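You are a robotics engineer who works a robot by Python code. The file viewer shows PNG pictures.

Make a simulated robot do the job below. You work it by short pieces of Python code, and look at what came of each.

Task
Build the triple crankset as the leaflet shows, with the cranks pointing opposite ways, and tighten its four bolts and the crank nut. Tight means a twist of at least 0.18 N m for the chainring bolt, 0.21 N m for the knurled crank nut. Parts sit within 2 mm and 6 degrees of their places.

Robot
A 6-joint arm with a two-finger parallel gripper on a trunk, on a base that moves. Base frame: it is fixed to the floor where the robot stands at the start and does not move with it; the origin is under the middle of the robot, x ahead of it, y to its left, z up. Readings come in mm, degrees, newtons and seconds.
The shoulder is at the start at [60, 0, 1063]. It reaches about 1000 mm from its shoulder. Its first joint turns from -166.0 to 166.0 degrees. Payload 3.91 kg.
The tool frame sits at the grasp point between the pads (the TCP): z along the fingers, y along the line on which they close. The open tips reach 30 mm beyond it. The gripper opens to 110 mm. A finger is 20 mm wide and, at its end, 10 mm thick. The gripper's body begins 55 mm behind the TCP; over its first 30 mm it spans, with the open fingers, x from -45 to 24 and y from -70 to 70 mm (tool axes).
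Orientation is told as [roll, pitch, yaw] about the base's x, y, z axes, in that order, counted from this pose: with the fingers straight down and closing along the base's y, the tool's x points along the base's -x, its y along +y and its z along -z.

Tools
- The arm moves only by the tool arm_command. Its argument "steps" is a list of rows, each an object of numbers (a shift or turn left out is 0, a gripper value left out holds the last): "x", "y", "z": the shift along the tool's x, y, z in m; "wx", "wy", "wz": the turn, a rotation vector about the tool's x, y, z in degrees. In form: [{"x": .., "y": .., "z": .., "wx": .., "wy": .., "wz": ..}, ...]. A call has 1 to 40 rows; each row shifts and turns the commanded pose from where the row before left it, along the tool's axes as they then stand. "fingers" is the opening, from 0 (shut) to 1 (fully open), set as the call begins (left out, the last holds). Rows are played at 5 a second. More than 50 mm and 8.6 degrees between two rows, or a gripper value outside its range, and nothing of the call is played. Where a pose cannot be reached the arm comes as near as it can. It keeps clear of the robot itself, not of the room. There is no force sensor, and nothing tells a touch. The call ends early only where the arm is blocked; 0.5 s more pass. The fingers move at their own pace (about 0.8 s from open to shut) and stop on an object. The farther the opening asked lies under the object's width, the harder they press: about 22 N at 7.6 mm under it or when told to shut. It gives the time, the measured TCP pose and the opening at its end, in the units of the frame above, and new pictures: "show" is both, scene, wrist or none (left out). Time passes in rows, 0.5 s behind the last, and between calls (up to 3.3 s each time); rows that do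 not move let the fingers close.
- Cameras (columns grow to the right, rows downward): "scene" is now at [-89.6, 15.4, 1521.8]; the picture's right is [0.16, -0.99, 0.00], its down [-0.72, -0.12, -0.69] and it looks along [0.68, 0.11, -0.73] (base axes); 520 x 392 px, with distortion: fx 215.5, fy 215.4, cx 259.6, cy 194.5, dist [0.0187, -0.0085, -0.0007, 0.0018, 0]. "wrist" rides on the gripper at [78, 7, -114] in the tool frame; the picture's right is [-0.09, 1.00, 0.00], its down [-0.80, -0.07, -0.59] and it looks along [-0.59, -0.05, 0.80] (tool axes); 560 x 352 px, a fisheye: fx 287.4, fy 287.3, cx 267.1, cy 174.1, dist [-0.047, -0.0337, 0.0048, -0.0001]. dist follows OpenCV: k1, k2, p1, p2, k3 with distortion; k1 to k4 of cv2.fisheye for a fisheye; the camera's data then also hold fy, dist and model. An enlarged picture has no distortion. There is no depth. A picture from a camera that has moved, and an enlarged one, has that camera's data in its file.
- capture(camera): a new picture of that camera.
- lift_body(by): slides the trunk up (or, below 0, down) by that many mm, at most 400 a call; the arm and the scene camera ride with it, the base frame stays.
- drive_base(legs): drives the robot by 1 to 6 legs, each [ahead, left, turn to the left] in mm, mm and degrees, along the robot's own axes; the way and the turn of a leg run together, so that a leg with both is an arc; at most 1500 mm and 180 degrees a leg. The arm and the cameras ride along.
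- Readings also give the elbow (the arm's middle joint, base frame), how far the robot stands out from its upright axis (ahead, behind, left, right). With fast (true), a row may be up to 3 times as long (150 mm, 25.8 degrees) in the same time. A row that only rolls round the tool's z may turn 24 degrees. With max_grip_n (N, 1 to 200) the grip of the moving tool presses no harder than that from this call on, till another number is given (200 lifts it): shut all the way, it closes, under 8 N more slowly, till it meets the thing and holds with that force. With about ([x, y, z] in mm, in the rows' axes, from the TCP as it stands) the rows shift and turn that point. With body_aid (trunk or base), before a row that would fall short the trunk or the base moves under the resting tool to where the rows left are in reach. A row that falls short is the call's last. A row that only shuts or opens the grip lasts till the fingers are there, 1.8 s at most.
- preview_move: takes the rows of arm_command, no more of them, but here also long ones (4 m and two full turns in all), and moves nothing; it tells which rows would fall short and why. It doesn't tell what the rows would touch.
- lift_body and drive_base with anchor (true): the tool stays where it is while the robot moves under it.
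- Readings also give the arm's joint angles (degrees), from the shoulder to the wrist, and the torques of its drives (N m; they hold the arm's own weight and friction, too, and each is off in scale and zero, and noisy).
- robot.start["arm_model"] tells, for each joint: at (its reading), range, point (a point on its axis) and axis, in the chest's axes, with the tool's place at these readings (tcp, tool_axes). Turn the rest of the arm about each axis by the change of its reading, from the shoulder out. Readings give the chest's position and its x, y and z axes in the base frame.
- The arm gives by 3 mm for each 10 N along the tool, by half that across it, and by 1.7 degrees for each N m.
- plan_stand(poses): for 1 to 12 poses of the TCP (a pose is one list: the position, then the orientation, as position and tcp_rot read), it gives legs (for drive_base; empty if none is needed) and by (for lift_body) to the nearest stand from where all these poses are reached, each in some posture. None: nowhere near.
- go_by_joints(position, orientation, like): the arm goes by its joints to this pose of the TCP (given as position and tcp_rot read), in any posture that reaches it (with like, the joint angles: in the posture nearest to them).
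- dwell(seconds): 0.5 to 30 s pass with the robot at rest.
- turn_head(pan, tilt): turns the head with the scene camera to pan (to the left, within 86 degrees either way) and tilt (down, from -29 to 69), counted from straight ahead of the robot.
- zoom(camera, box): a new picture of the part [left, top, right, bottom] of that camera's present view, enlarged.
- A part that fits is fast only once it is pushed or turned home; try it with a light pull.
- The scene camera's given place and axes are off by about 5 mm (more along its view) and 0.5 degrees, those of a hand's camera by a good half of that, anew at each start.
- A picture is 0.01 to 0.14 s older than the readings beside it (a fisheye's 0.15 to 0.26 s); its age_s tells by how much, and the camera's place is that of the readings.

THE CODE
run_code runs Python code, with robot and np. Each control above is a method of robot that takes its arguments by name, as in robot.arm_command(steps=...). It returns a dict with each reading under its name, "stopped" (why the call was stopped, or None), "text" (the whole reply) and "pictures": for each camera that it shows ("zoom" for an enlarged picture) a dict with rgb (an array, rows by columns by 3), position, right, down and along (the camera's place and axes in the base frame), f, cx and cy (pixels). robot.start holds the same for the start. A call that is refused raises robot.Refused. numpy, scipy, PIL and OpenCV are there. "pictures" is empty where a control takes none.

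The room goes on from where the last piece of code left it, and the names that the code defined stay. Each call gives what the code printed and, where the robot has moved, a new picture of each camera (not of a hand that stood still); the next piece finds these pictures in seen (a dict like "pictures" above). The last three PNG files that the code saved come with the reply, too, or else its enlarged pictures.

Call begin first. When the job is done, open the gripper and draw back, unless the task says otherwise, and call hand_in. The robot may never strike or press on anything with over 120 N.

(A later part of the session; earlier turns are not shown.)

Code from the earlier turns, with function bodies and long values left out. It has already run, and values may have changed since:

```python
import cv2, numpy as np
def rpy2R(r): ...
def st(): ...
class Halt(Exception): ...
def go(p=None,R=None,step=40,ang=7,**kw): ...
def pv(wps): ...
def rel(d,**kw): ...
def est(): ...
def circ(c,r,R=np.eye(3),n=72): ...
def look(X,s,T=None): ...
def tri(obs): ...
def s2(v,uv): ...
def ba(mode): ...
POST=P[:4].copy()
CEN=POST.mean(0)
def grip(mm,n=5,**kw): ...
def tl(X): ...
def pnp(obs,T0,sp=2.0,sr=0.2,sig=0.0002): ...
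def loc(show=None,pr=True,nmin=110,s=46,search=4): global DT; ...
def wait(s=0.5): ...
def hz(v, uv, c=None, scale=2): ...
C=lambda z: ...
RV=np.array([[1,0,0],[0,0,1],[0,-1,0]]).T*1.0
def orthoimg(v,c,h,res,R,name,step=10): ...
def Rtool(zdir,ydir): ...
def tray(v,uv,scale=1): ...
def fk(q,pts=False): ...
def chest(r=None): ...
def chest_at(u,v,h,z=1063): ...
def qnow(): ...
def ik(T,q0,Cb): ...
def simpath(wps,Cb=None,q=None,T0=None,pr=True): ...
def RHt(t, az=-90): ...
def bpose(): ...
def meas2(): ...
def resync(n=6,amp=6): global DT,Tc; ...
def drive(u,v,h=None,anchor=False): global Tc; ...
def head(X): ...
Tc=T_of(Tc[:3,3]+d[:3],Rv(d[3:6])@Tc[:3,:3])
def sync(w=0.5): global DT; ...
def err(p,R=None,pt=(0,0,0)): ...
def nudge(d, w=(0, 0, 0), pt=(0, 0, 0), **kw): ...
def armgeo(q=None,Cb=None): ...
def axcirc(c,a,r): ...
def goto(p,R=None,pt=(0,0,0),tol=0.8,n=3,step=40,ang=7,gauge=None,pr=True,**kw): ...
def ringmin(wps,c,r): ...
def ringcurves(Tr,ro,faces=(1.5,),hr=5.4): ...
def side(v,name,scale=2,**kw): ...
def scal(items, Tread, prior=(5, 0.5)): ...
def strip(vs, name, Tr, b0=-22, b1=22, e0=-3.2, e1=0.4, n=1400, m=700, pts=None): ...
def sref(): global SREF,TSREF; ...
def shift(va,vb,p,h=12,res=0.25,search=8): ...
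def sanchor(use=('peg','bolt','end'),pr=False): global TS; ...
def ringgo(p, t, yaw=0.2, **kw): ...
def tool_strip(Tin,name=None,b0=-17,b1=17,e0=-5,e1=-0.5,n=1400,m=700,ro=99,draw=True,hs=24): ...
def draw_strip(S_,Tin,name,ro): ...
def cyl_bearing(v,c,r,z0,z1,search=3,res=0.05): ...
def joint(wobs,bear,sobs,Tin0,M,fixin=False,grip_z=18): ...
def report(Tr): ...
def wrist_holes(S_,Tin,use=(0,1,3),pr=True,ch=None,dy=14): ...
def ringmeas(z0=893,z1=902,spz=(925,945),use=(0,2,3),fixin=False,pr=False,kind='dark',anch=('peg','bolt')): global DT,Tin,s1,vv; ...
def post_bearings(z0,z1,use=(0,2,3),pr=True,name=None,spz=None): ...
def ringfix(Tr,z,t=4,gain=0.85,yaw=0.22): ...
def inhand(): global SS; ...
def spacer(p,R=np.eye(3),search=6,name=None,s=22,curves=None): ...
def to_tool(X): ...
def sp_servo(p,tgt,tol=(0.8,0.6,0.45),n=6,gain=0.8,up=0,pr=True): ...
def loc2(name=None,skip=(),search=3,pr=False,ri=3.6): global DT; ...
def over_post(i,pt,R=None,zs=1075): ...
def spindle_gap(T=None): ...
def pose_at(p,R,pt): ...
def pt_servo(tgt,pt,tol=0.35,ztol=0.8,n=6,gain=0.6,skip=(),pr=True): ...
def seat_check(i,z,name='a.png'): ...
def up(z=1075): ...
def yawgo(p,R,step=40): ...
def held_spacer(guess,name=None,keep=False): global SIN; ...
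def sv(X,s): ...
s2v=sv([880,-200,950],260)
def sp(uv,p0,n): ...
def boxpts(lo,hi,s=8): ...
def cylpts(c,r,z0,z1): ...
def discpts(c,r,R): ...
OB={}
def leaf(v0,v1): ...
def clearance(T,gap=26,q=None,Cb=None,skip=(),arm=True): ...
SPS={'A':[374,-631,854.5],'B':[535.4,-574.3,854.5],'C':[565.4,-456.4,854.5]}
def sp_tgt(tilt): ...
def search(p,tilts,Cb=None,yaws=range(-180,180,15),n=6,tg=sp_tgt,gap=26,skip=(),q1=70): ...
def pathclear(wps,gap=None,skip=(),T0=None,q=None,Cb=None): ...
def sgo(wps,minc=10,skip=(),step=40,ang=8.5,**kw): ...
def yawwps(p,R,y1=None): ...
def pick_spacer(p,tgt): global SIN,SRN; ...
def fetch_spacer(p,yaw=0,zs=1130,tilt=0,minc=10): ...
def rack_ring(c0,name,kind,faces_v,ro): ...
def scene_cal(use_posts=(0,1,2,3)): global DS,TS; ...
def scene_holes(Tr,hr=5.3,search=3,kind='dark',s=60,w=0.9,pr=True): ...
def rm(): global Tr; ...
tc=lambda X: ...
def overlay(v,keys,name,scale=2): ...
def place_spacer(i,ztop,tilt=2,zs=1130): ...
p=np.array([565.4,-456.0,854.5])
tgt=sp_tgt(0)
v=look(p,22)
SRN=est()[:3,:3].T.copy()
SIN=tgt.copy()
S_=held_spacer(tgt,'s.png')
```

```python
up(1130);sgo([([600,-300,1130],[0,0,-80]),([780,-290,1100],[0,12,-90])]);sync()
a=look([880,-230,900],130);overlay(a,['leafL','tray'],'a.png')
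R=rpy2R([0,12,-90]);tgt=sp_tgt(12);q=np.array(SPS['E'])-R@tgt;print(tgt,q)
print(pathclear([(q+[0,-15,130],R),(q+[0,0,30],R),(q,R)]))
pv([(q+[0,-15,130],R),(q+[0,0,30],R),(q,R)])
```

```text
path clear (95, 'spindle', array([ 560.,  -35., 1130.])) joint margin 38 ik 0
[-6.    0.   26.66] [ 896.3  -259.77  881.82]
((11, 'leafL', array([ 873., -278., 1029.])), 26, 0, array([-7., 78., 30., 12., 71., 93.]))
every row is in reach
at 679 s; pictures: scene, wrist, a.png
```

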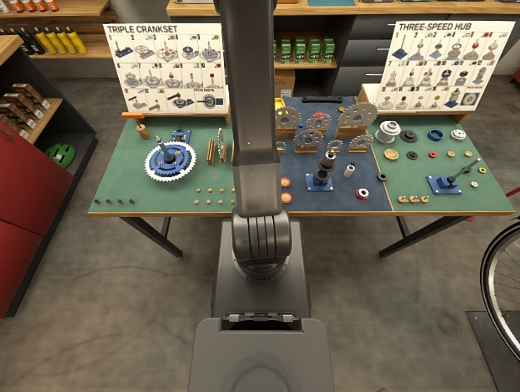

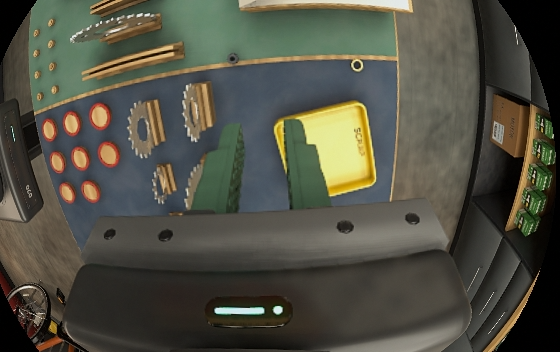

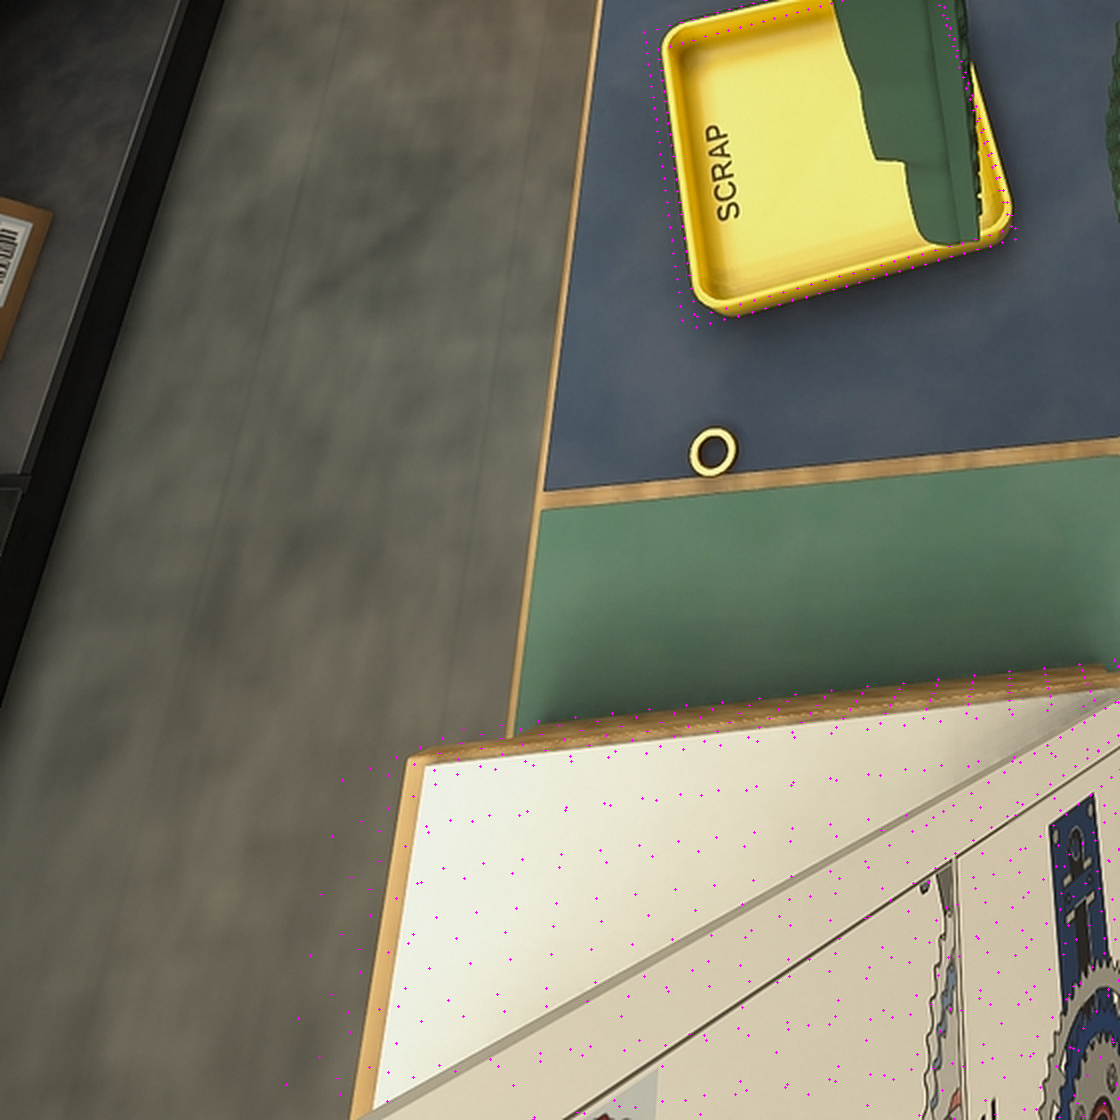

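```python
n1=np.cross(s2v.ray(s2v.px((515,556))),s2v.ray(s2v.px((352,0))))
for uv in [(1110,690),(750,895),(370,1110)]: print(a.onplane(a.px(uv),s2v.T[:3,3],n1))
c,c2,rs,inf,v=spacer(np.array(SPS['E']),search=8);print(c,c2,inf);p=np.r_[c[:2],854.5];q=p-R@tgt
grip(26,2)
sgo([([850,-320,1060],R),(q+[0,-45,110],R),(q+[0,-6,30],R)],step=20,minc=15);sync();st()
a=look(p,60);a.show('a.png',1.5)
```

```text
[ 761.63 -180.39  902.44]
[ 834.9  -178.53 1030.16]
[ 864.99 -177.61 1081.18]
[ 896.49 -259.39  854.5 ] [ 896.55 -259.4   854.28] {'rms': 0.018, 'n': 180}
path clear (26, 'leafL', array([ 896., -265.,  912.])) joint margin 26 ik 0
t684 cmd [ 896.49 -265.06  911.82] [  0.  12. -90.] | meas-cmd [-1.91  0.43  0.38] [-0.2   0.29 -0.14] gap 25.7 J [-6.5, 74.9, 0.0, 30.5, 12.4, 73.7, 93.2]
at 684 s; pictures: scene, wrist, a.png
```

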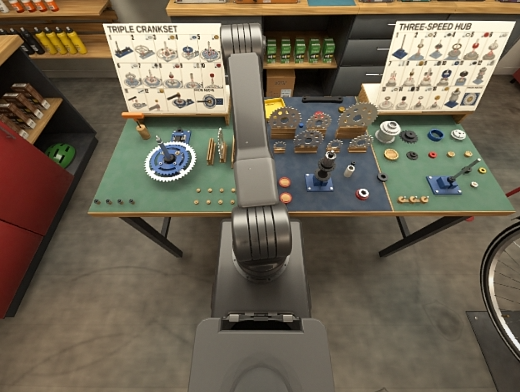

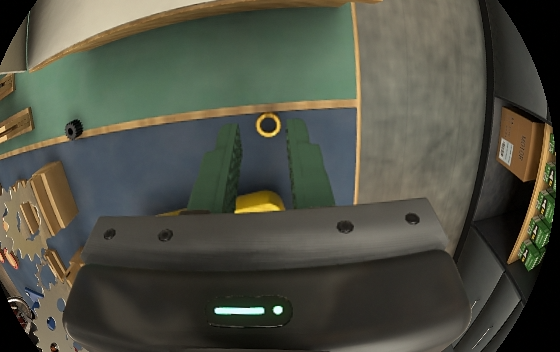

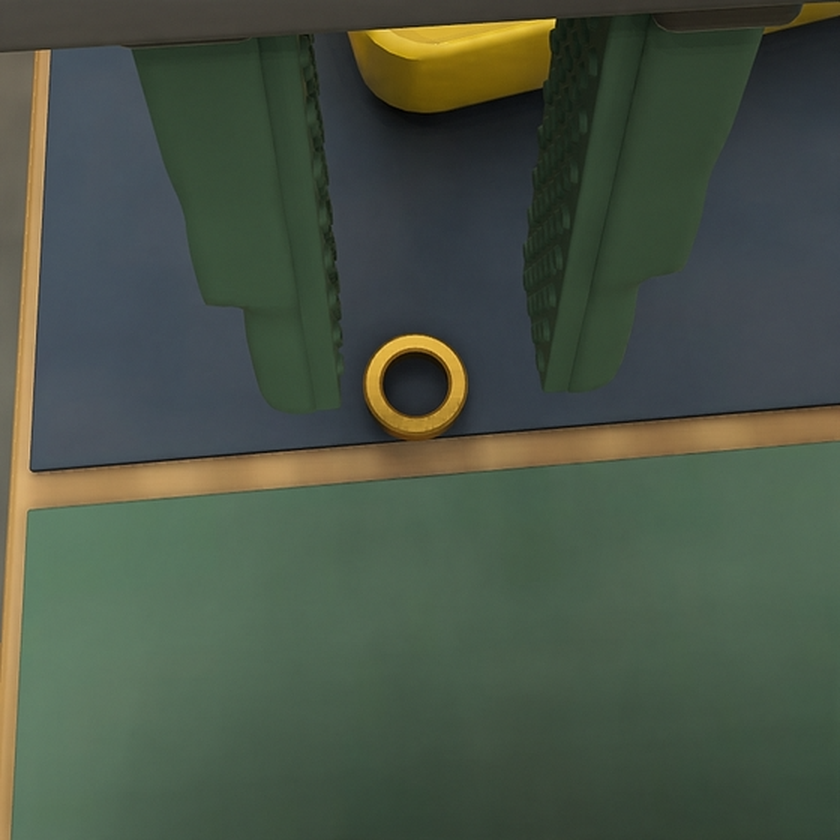

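```python
pick_spacer(p,tgt)
sgo([(q+[0,-45,110],R),([850,-320,1060],R),([700,-320,1130],R)],step=20,minc=15);sync();held_spacer(SIN,'a.png');st()
SB=SIN+SRN@[0,0,-4.2];print(SB,spindle_gap(pose_at(POST[0]-[0,0,6],rpy2R([0,12,117]),SB)))
```

```text
spacer [ 896.46 -258.81  854.39] err [-0.2  -0.05  5.52] 172
  spacer [ 896.5  -259.47  854.58] err [-0.29 -0.11 -0.05] 173
held [-6.5  -0.06 26.54] [7.99 5.89] {'rms': 0.008, 'n': 121} good False gap 15.4
path clear (30, 'leafL', array([ 898., -270.,  932.])) joint margin 27 ik 0
held [-6.53 -0.06 26.57] [7.99 5.88] {'rms': 0.01, 'n': 110} good False gap 15.4
t697 cmd [ 700. -320. 1130.] [  0.  12. -90.] | meas-cmd [ 0.58 -2.22  1.3 ] [-0.1   0.49 -0.1 ] gap 15.4 J [-2.7, 35.6, 0.0, 70.0, 12.4, 74.5, 89.6]
[-6.87  0.02 30.77] 11.693290442126456
at 697 s; pictures: scene, wrist, h.png, a.png
```

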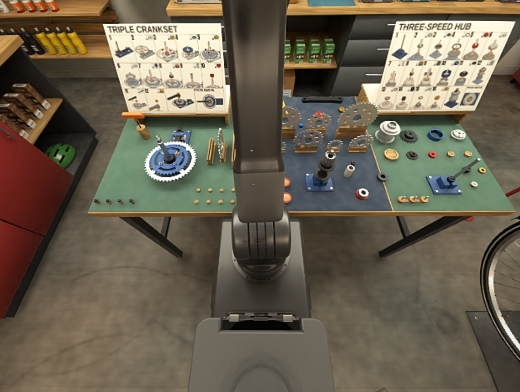

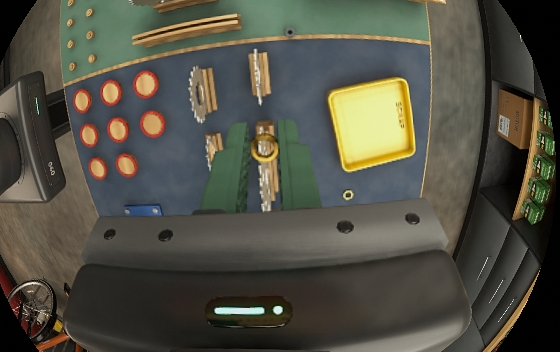

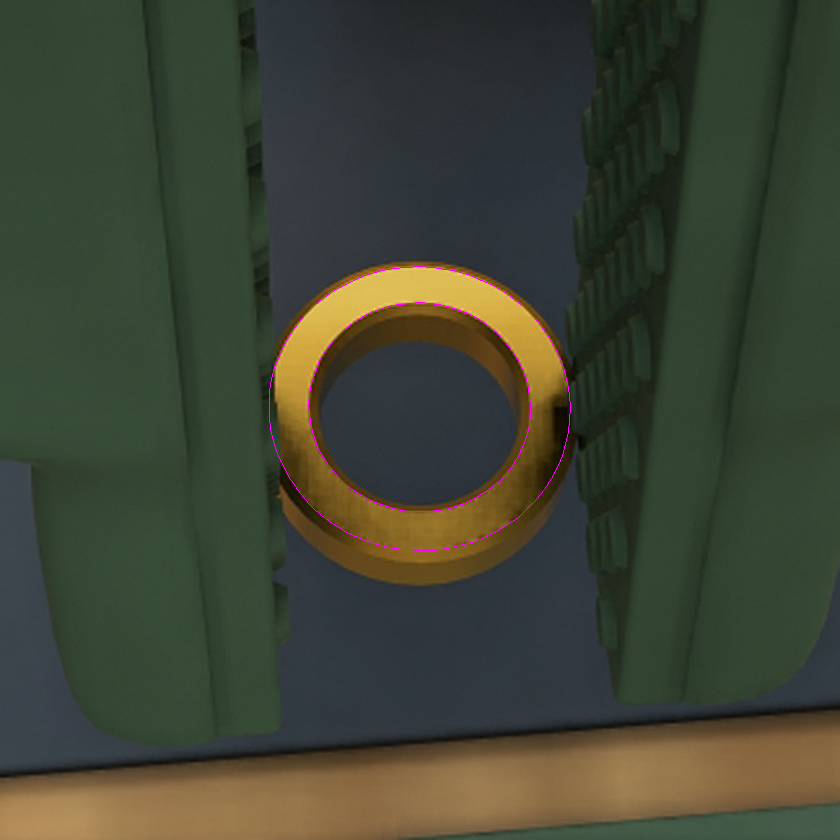

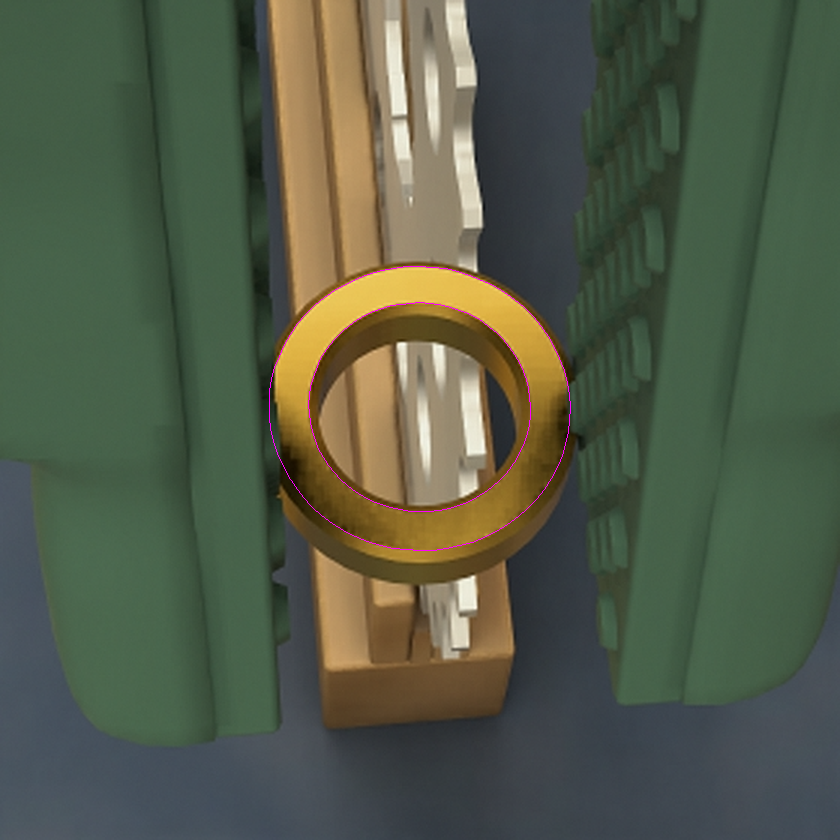

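```python
SIN=np.array([-6.5,-0.06,26.55])
sgo([([600,-250,1130],[0,0,0])])
place_spacer(0,906.8,tilt=11);st()
```

```text
path clear (116, 'spr6', array([ 688., -311., 1130.])) joint margin 41 ik 0
path clear (79, 'spindle', array([ 510.,   26., 1130.])) joint margin 40 ik 0
path clear (153, 'key', array([502.,  51., 978.])) joint margin 53 ik 0
gap 11.317918667611139
  n 3 e0.4 err [  0.31   0.05 -11.64]
  n 3 e0.3 err [-0.25 -0.27 -0.96]
  n 2 e0.1 err [ 0.37 -0.64  0.04]
  n 2 e0.1 err [ 0.42 -0.63 -0.02]
  n 3 e0.4 err [ 0.24  0.42 -0.42]
  n 3 e0.4 err [ 0.26  0.43 -0.4 ]
  n 3 e0.4 err [ 0.26  0.43 -0.41]
  n 3 e0.4 err [-0.23  0.5   0.16]
  n 2 e0.1 err [ 0.12 -0.46  0.02]
[-0.6  -0.04 -2.31]
held [-6.44  0.08 27.03] [8.31 5.53] {'rms': 0.05, 'n': 104} good False gap 15.4
[-0.45  0.41 -3.36]
held [-6.36  0.06 26.92] [8.32 5.53] {'rms': 0.042, 'n': 98} good False gap 15.4
seat [-0.02 -0.02  0.  ] z by size 905.7 [7.96 5.85] {'rms': 0.017, 'n': 162}
t725 cmd [ 501.57   50.9  1001.19] [  0.  11. 117.] | meas-cmd [ 0.29 -1.51  0.71] [-0.18 -0.09  0.3 ] gap 22.6 J [-58.6, 43.7, 0.0, 85.0, -11.3, 57.7, -52.0]
at 725 s; pictures: scene, wrist, h.png, a.png
```

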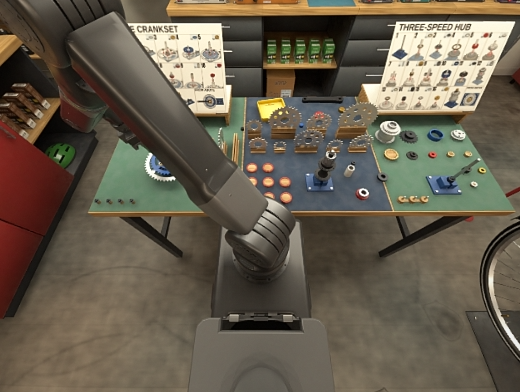

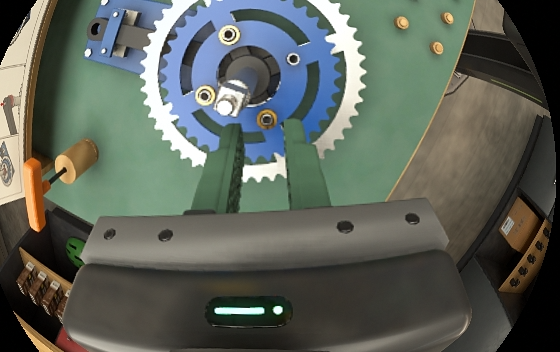

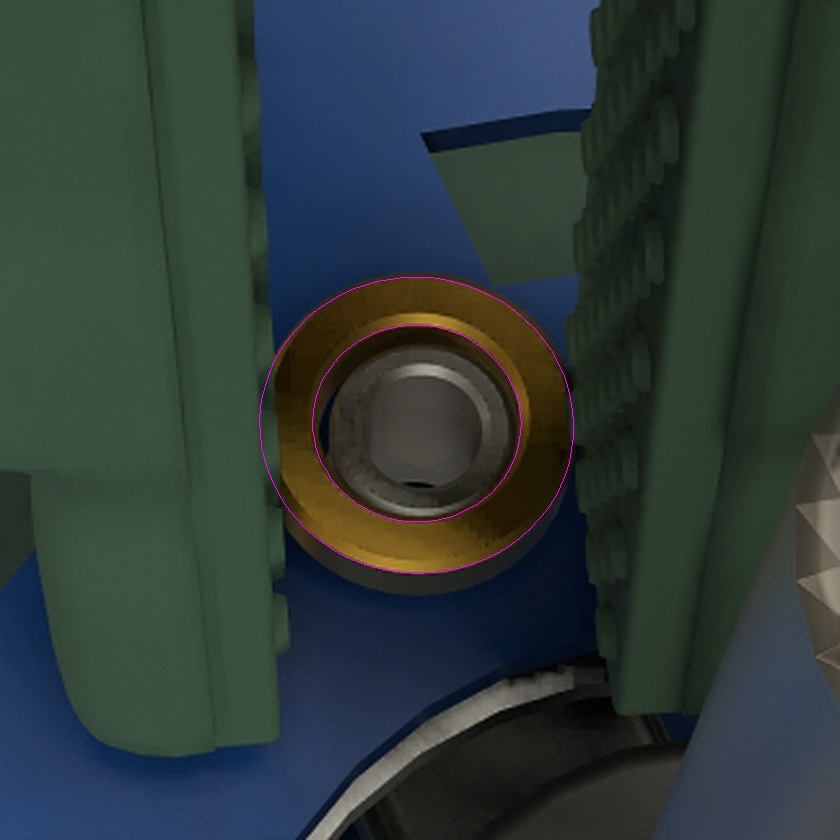

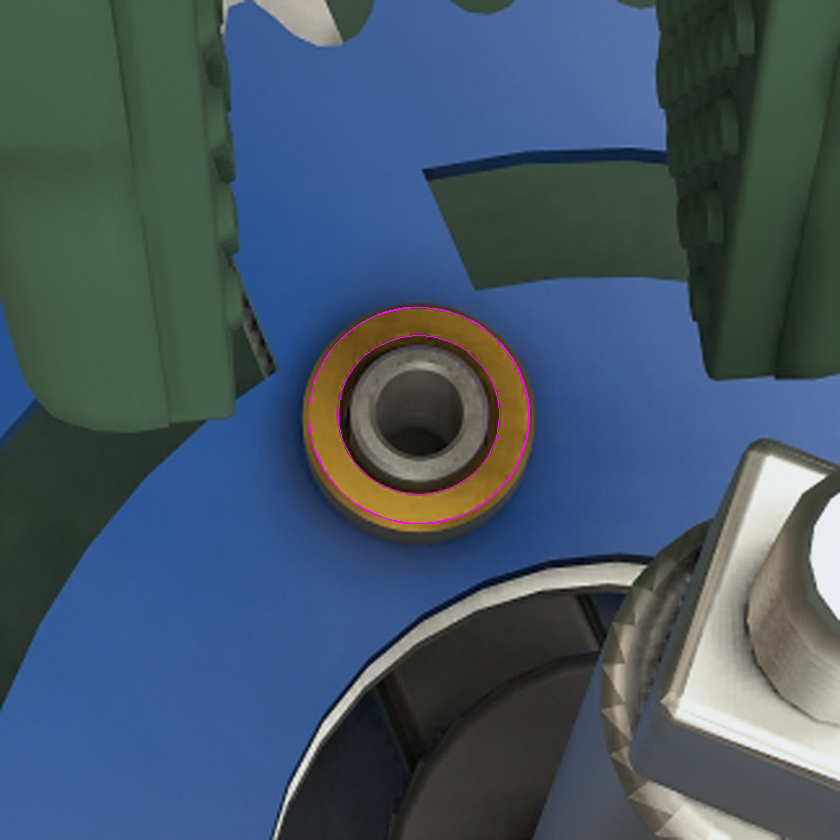

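```python
up(1130);sgo([([600,-300,1130],[0,0,20]),([780,-600,1120],[0,0,0])]);grip(110,3);sync();st()
N1=look([870,-630,860],120);N1.show('a.png')
sgo([([820,-560,1080],[0,0,-60])]);sync();N2=look([860,-650,860],120);N2.show('b.png');st()
```

```text
path clear (79, 'spindle', array([ 509.,   24., 1130.])) joint margin 30 ik 0
t734 cmd [ 780. -600. 1120.] [-0.  0. -0.] | meas-cmd [ 0.81  3.63 -0.5 ] [ 0.3 -0.1 -0.1] gap 110.0 J [18.1, 54.0, 0.0, 40.8, 0.3, 85.2, -17.9]
path clear (95, 'spr8', array([ 800., -580., 1100.])) joint margin 30 ik 0
t736 cmd [ 820. -560. 1080.] [  0.   0. -60.] | meas-cmd [-0.65  0.02 -0.6 ] [ 0.27 -0.07  0.1 ] gap 110.0 J [14.3, 59.2, 0.0, 37.0, 0.3, 83.7, 45.7]
at 736 s; pictures: scene, wrist, a.png, b.png
```

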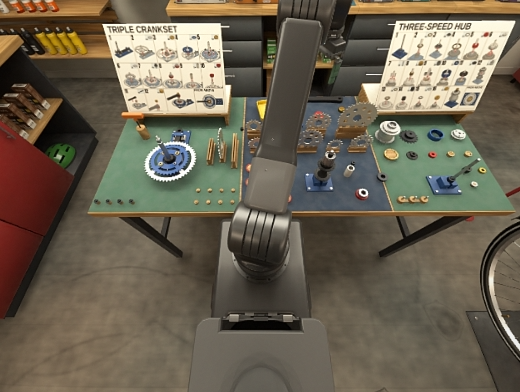

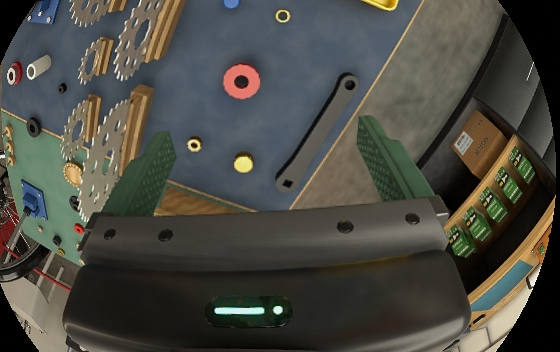

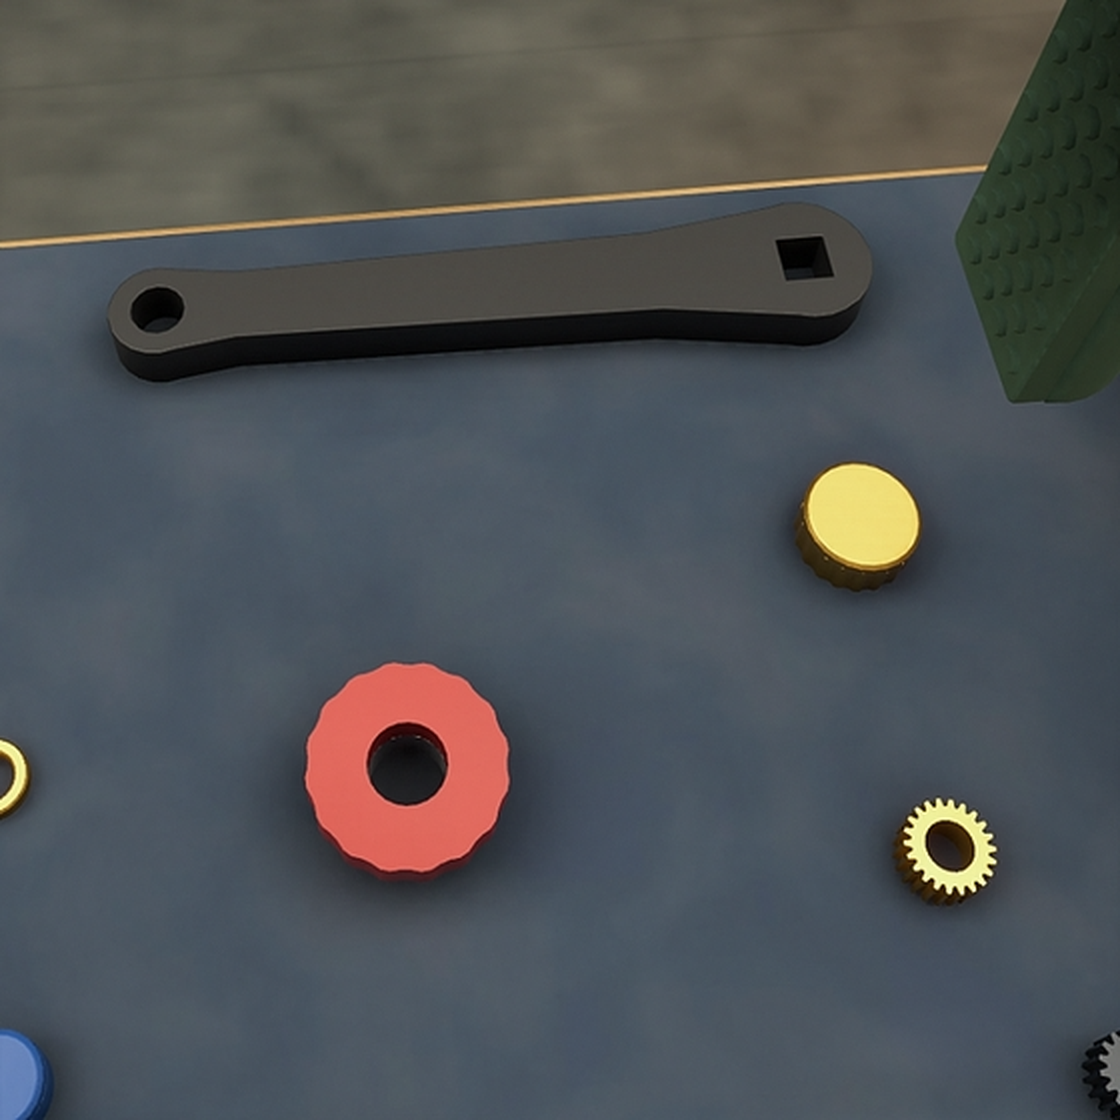

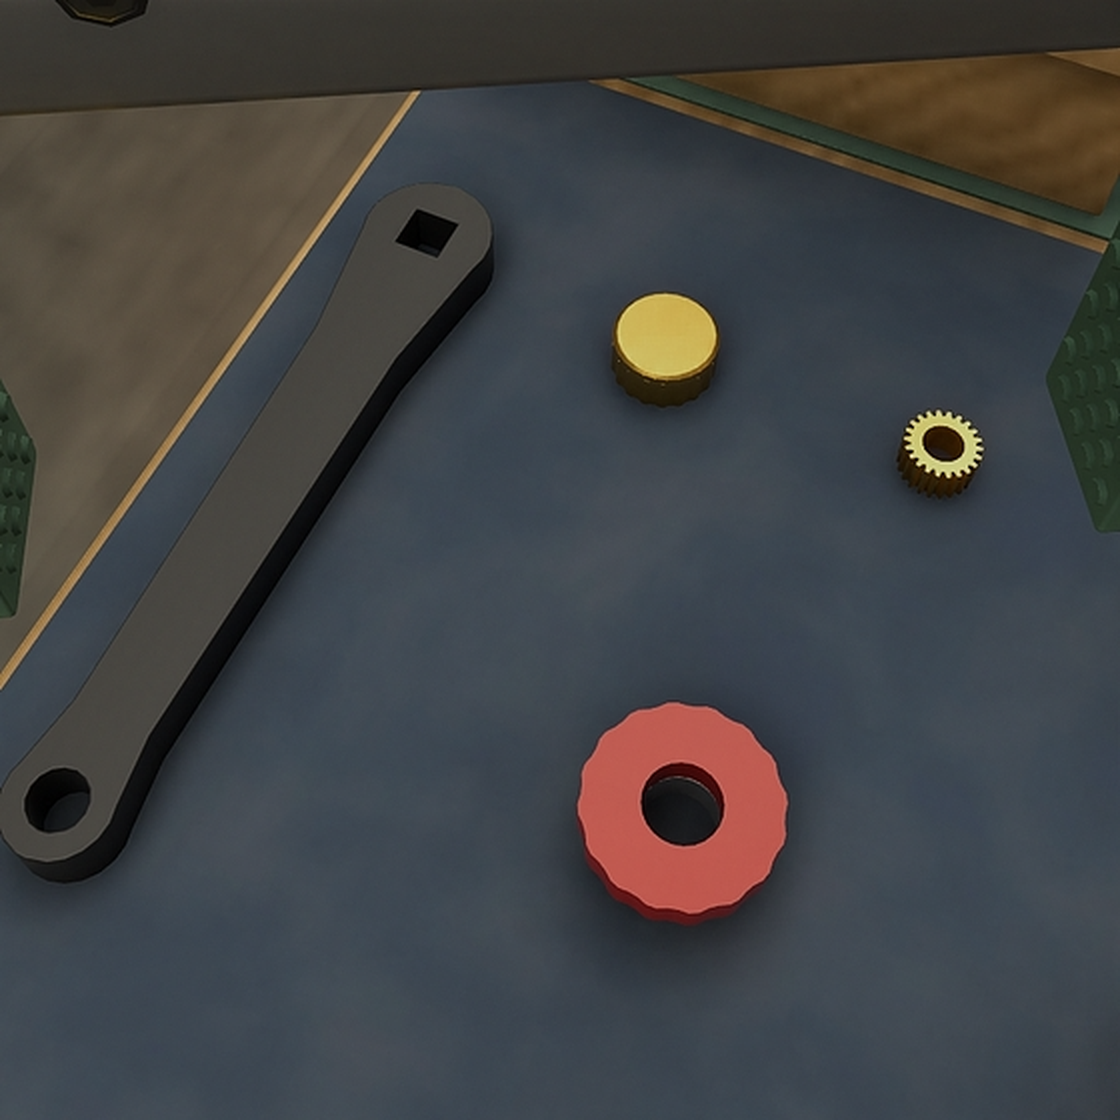

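```python
for nm,a_,b_ in [('cup2',(407,763),(682,804)),('nut',(861,515),(666,333)),('ped',(157,309),(58,800)),('sq1',(776,239),(396,240)),('sq2',(822,236),(415,209)),('sq3',(833,276),(458,224)),('sq4',(786,280),(439,256)),('gear',(949,846),(943,442))]:
    print(nm,tri([s2(N1,a_),s2(N2,b_)]))
OB['gears']=np.vstack([cylpts([733,-243],8,850,864),cylpts([540,-697],8,850,864),cylpts([750,-507],10,850,866),cylpts([782,-704],11,850,866)])
fetch_spacer(SPS['D'],-45,zs=1080);st()
sgo([([Tc[0,3],Tc[1,3],1130],None),([500,-400,1200],None)],step=30)
```

```text
cup2 (array([ 805.14, -594.06,  872.06]), array([0.04, 0.04]))
nut (array([ 854.67, -706.61,  866.41]), array([0.24, 0.24]))
ped (array([ 924.05, -539.95,  870.1 ]), array([0.27, 0.27]))
sq1 (array([ 931.69, -702.66,  868.84]), array([0.2, 0.2]))
sq2 (array([ 933.  , -715.77,  866.69]), array([0.1, 0.1]))
sq3 (array([ 919.41, -715.1 ,  868.2 ]), array([0.21, 0.21]))
sq4 (array([ 918.4 , -702.18,  869.7 ]), array([0.21, 0.21]))
gear (array([ 780.63, -707.51,  863.17]), array([0.23, 0.23]))
path clear (125, 'spr7', array([ 818., -534., 1080.])) joint margin 33 ik 0
from above [ 815.04 -502.28  854.5 ] {'rms': 0.018, 'n': 180}
path clear (29, 'tray', array([ 818., -504.,  910.])) joint margin 38 ik 0
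([('tray', 25), ('gears', 32), ('cup2', 40)], array([10., 70., 49., -0., 61., 35.]), np.float64(0.0), 47)
  spacer [ 815.73 -502.72  855.28] err [-1.23  0.38  5.76] 177
  spacer [ 815.45 -502.5   855.35] err [-0.12  0.09  0.58] 177
  spacer [ 815.43 -501.92  854.98] err [-0.67 -0.26 -0.15] 174
held [ 2.69 -0.08 25.66] [8.  5.9] {'rms': 0.008, 'n': 131} good True gap 15.7
t751 cmd [ 818.38 -503.82  910.81] [  0.   0. -45.] | meas-cmd [-0.93  0.17 -1.61] [-0.    0.28  0.  ] gap 15.7 J [9.6, 67.7, 0.0, 48.8, 0.0, 63.7, 35.4]
path clear (47, 'tray', array([ 818., -504.,  938.])) joint margin 28 ik 0
at 756 s; pictures: scene, wrist, s.png, h.png
```

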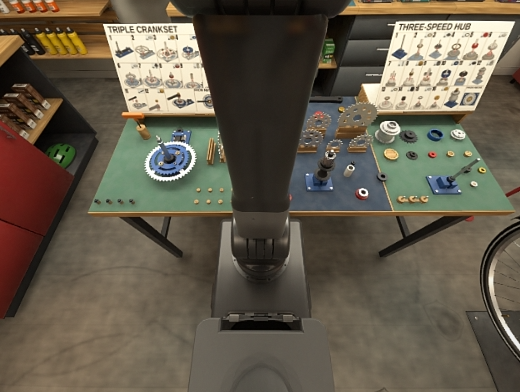

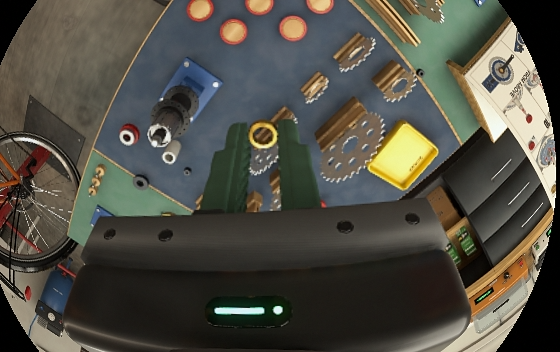

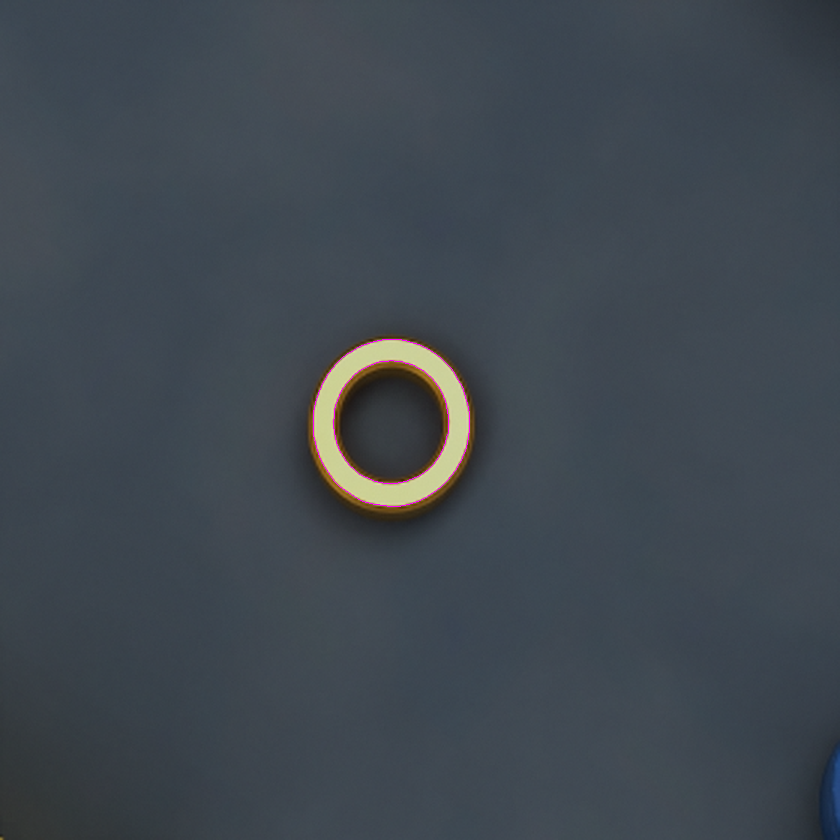

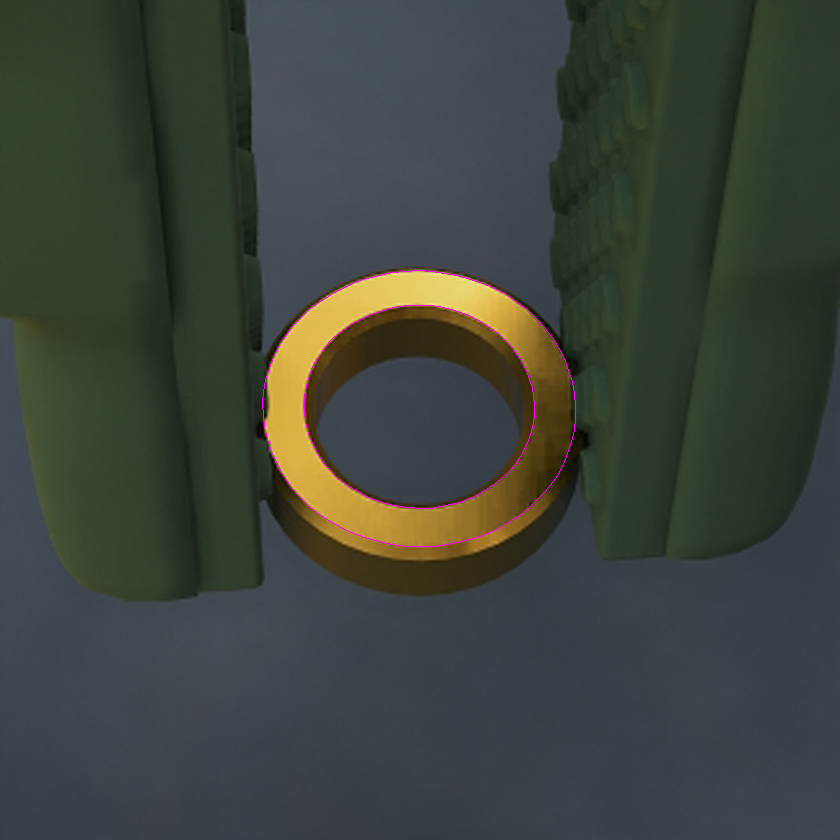

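```python
drive(15,-324,0);drive(20,110,60);resync();head(CEN);st()
sgo([([450,100,1180],[0,0,-40])]);sync();held_spacer(SIN,'s.png')
place_spacer(1,905.4);st()
```

```text
base [  19.75 -325.07   -0.1 ] None
base [ 17.67 106.8   58.9 ] None
resync [ 1.31 -0.24 -0.22  0.02 -0.03  0.  ] sd [1.05 0.22 0.57 0.05 0.04 0.13]
t772 cmd [ 290.92  409.3  1199.98] [-0.19  0.23 13.66] | meas-cmd [ 1.02 -0.3   0.32] [ 0.   -0.03  0.04] gap 15.7 J [1.6, 7.7, 0.0, 96.8, 0.0, 75.6, 43.2]
path clear (158, 'spindle', array([ 450.,  100., 1180.])) joint margin 40 ik 0
held [ 2.7  -0.08 25.66] [7.99 5.89] {'rms': 0.01, 'n': 168} good True gap 15.7
path clear (83, 'spindle', array([ 498.,   -3., 1130.])) joint margin 32 ik 0
path clear (109, 'racks', array([500.,  -3., 978.])) joint margin 32 ik 0
gap 9.410082152498376
  n 3 e0.4 err [  0.25   0.82 -11.81]
  n 3 e0.4 err [-0.    0.36  1.1 ]
  n 3 e0.5 err [-0.56 -0.61  0.27]
  n 3 e0.5 err [ 0.65 -0.06 -0.12]
  n 3 e0.5 err [-0.18 -0.57 -0.55]
  n 3 e0.3 err [ 0.07 -0.04  0.06]
[-0.26  0.29 -1.99]
held [ 2.9  -0.02 26.02] [8.35 5.5 ] {'rms': 0.041, 'n': 98} good False gap 15.7
[-0.15  0.09 -3.79]
held [ 2.94 -0.01 25.94] [8.35 5.5 ] {'rms': 0.042, 'n': 98} good False gap 15.7
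seat [-0.41 -0.38  0.  ] z by size 905.8 [8.01 5.89] {'rms': 0.011, 'n': 180}
t801 cmd [498.39  -4.47 998.47] [   0.    2. -153.] | meas-cmd [ 0.32 -1.38  0.93] [-0.   0.  -0.1] gap 22.8 J [71.0, 38.4, 0.0, 92.6, 1.7, 47.4, 139.5]
at 801 s; pictures: scene, wrist, s.png, h.png, a.png
```

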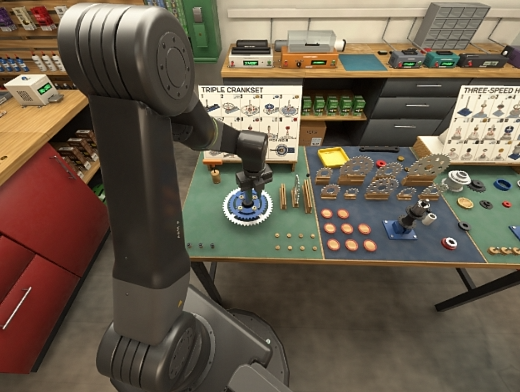

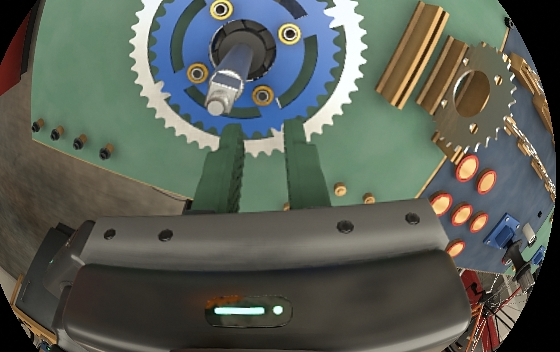

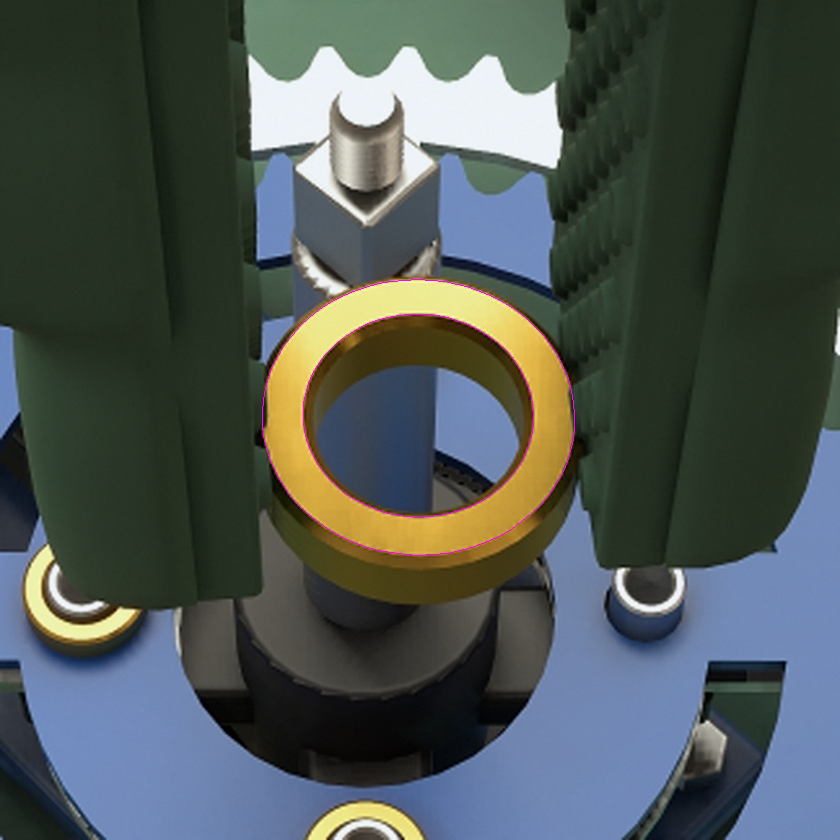

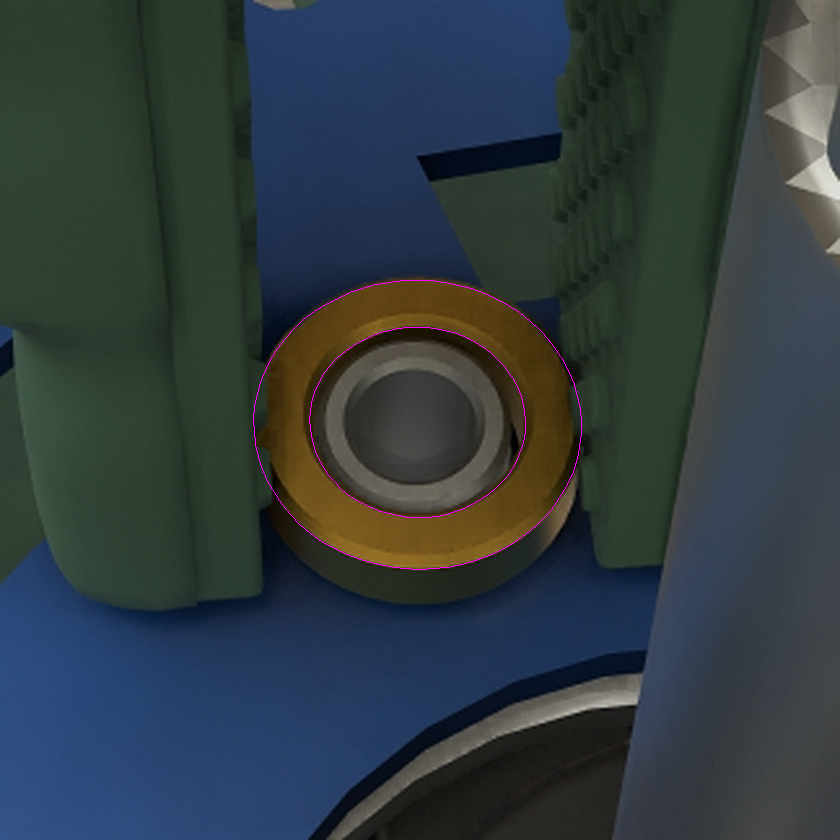

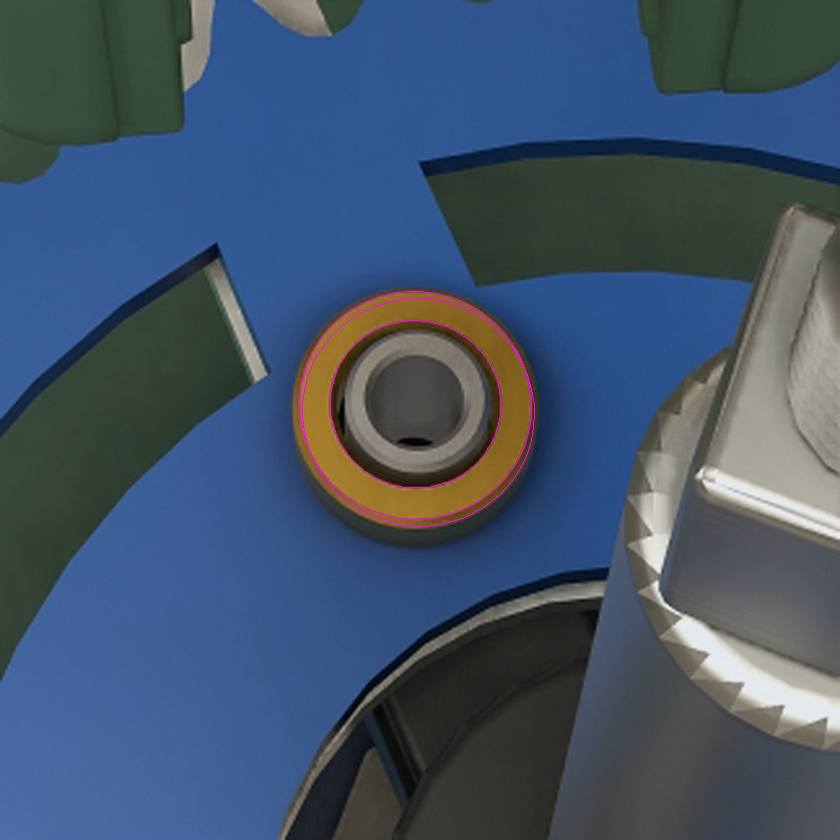

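```python
up(1140);sgo(yawwps([590,-20,1100],rpy2R([0,-15,-90])));grip(110);sync()
v=look([592,-170,915],65);RS=v;orthoimg(v,[592,-168,915],66,0.12,RV,'a.png')
go([470,190,1200],[0,0,0],ang=8.5);wait();scene_cal()
```

```text
path clear (66, 'spindle', array([ 559.,  -15., 1113.])) joint margin 40 ik 0
[0.2  0.32 0.  ] {'score': 113.09814453125, 'rms': 0.072, 'n': 146, 'r': array([4.52, 3.58])}
[0.11 0.32 0.  ] {'score': 110.9792709350586, 'rms': 0.078, 'n': 133, 'r': array([4.56, 3.54])}
[0.15 0.3  0.  ] {'score': 99.39810943603516, 'rms': 0.082, 'n': 134, 'r': array([4.57, 3.54])}
[0.04 0.38 0.  ] {'score': 94.67545318603516, 'rms': 0.104, 'n': 117, 'r': array([4.58, 3.52])}
peg [0.11 0.09]
peg [0.07 0.1 ]
peg [0.12 0.04]
peg [0.12 0.01]
bolt [-0.08  0.03]
bolt [-0.14  0.02]
bolt [-0.19  0.05]
11 [ 0.48  0.16  0.19  0.01  0.04 -0.05] res 1.6
at 810 s; pictures: scene, wrist, a.png, b.png
```

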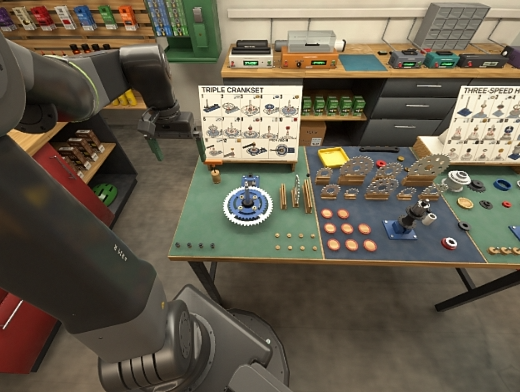

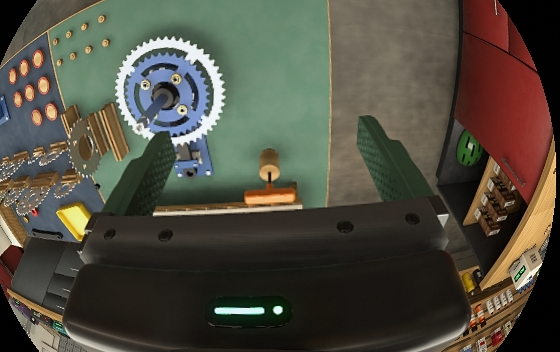

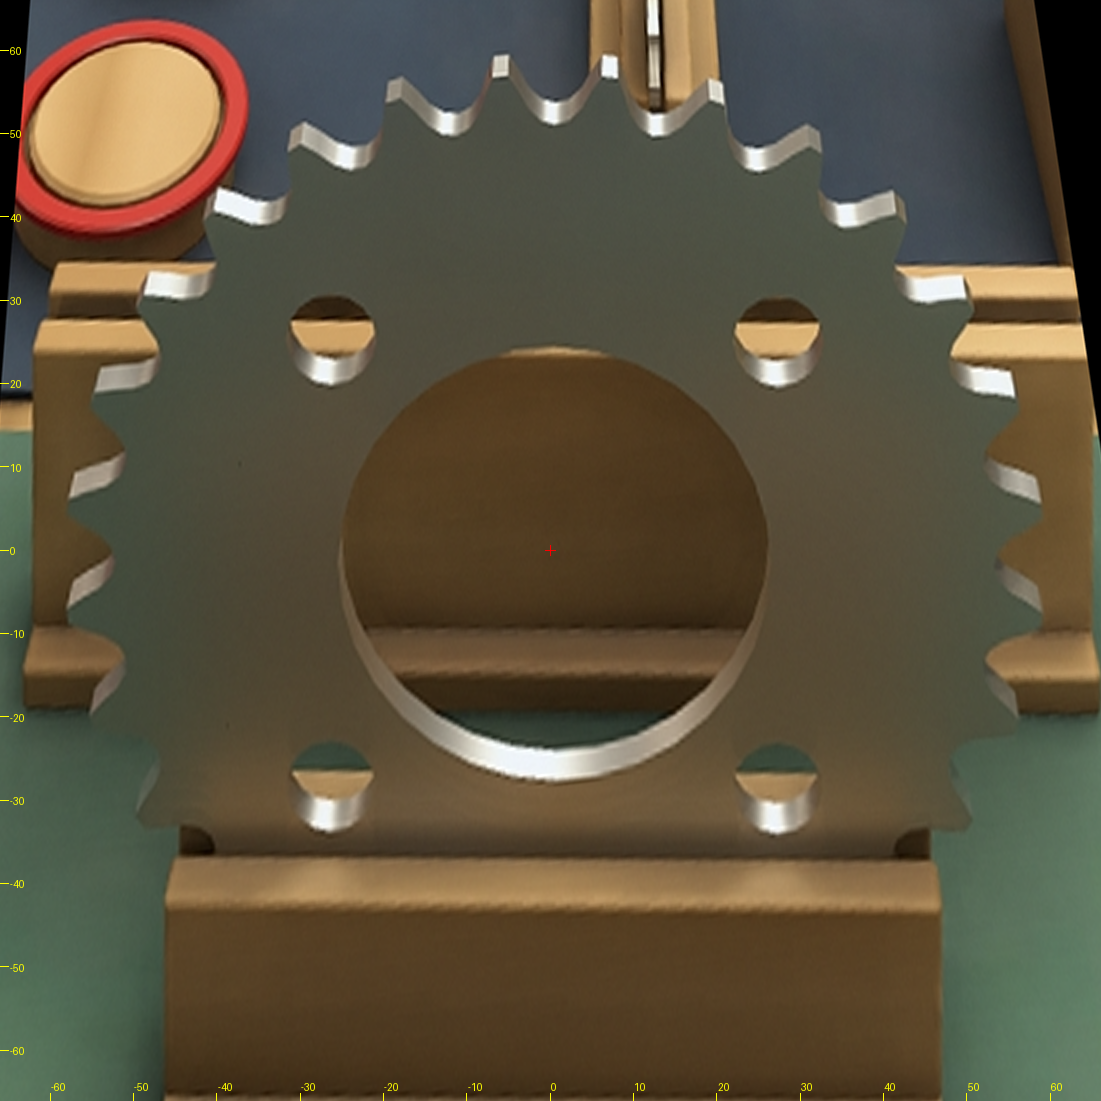

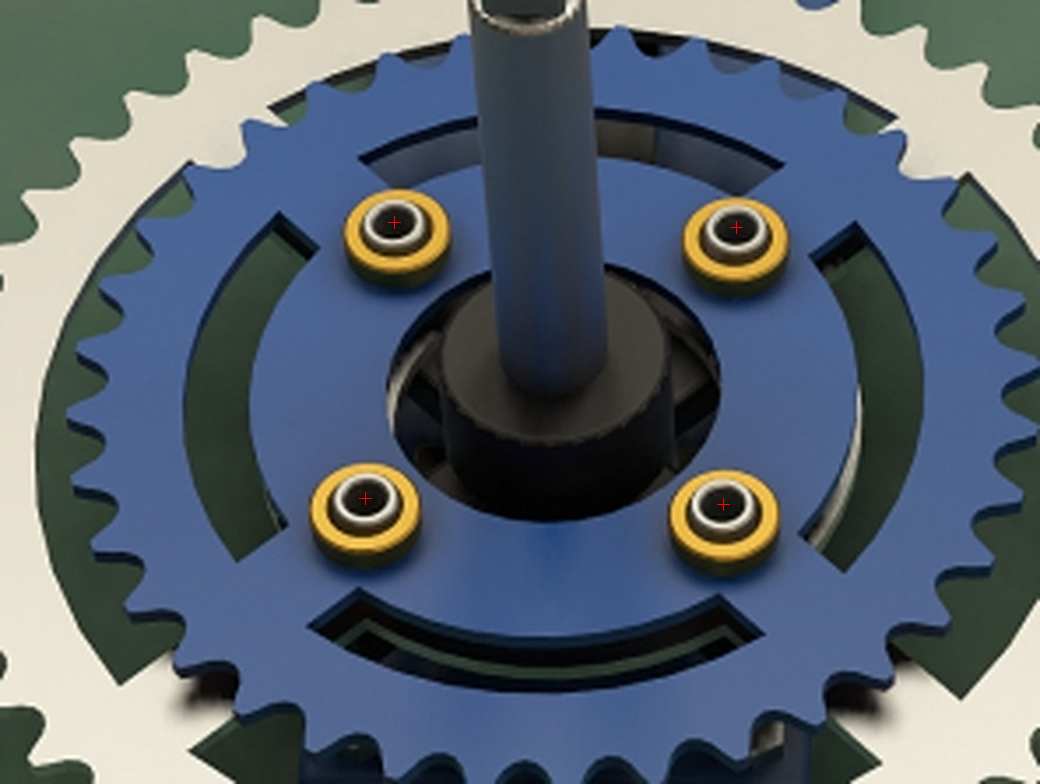

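```python
grip(26,2);OB['small']=discpts([592.5,-170.4,912.5],59,RV)
sgo([([592.5,-170.4,1130],[0,0,0]),([592.5,-170.4,1020],None)]);sync()
goto([592.5,-170.2,987.5],[0,0,0],step=8,n=2);st()
v=look([592.5,-170,968],35);v.show('a.png',curves=[circ([592.5,-170.4+s,912.5],58.7,RV,200) for s in(-1.5,1.5)],pts=[tl([10,0,30]),tl([10,0,17])])
```

```text
path clear (23, 'small', array([ 593., -170., 1020.])) joint margin 34 ik 0
goto err [ 0.36 -0.54  0.3 ] [-0.15 -0.09 -0.05] n 1
t818 cmd [ 593.57 -171.03  988.18] [0. 0. 0.] | meas-cmd [-1.22  1.89 -1.98] [0.2 0.1 0.1] gap 26.0 J [83.7, 55.5, 0.0, 60.4, 0.1, 64.1, -25.2]
at 818 s; pictures: scene, wrist, a.png
```

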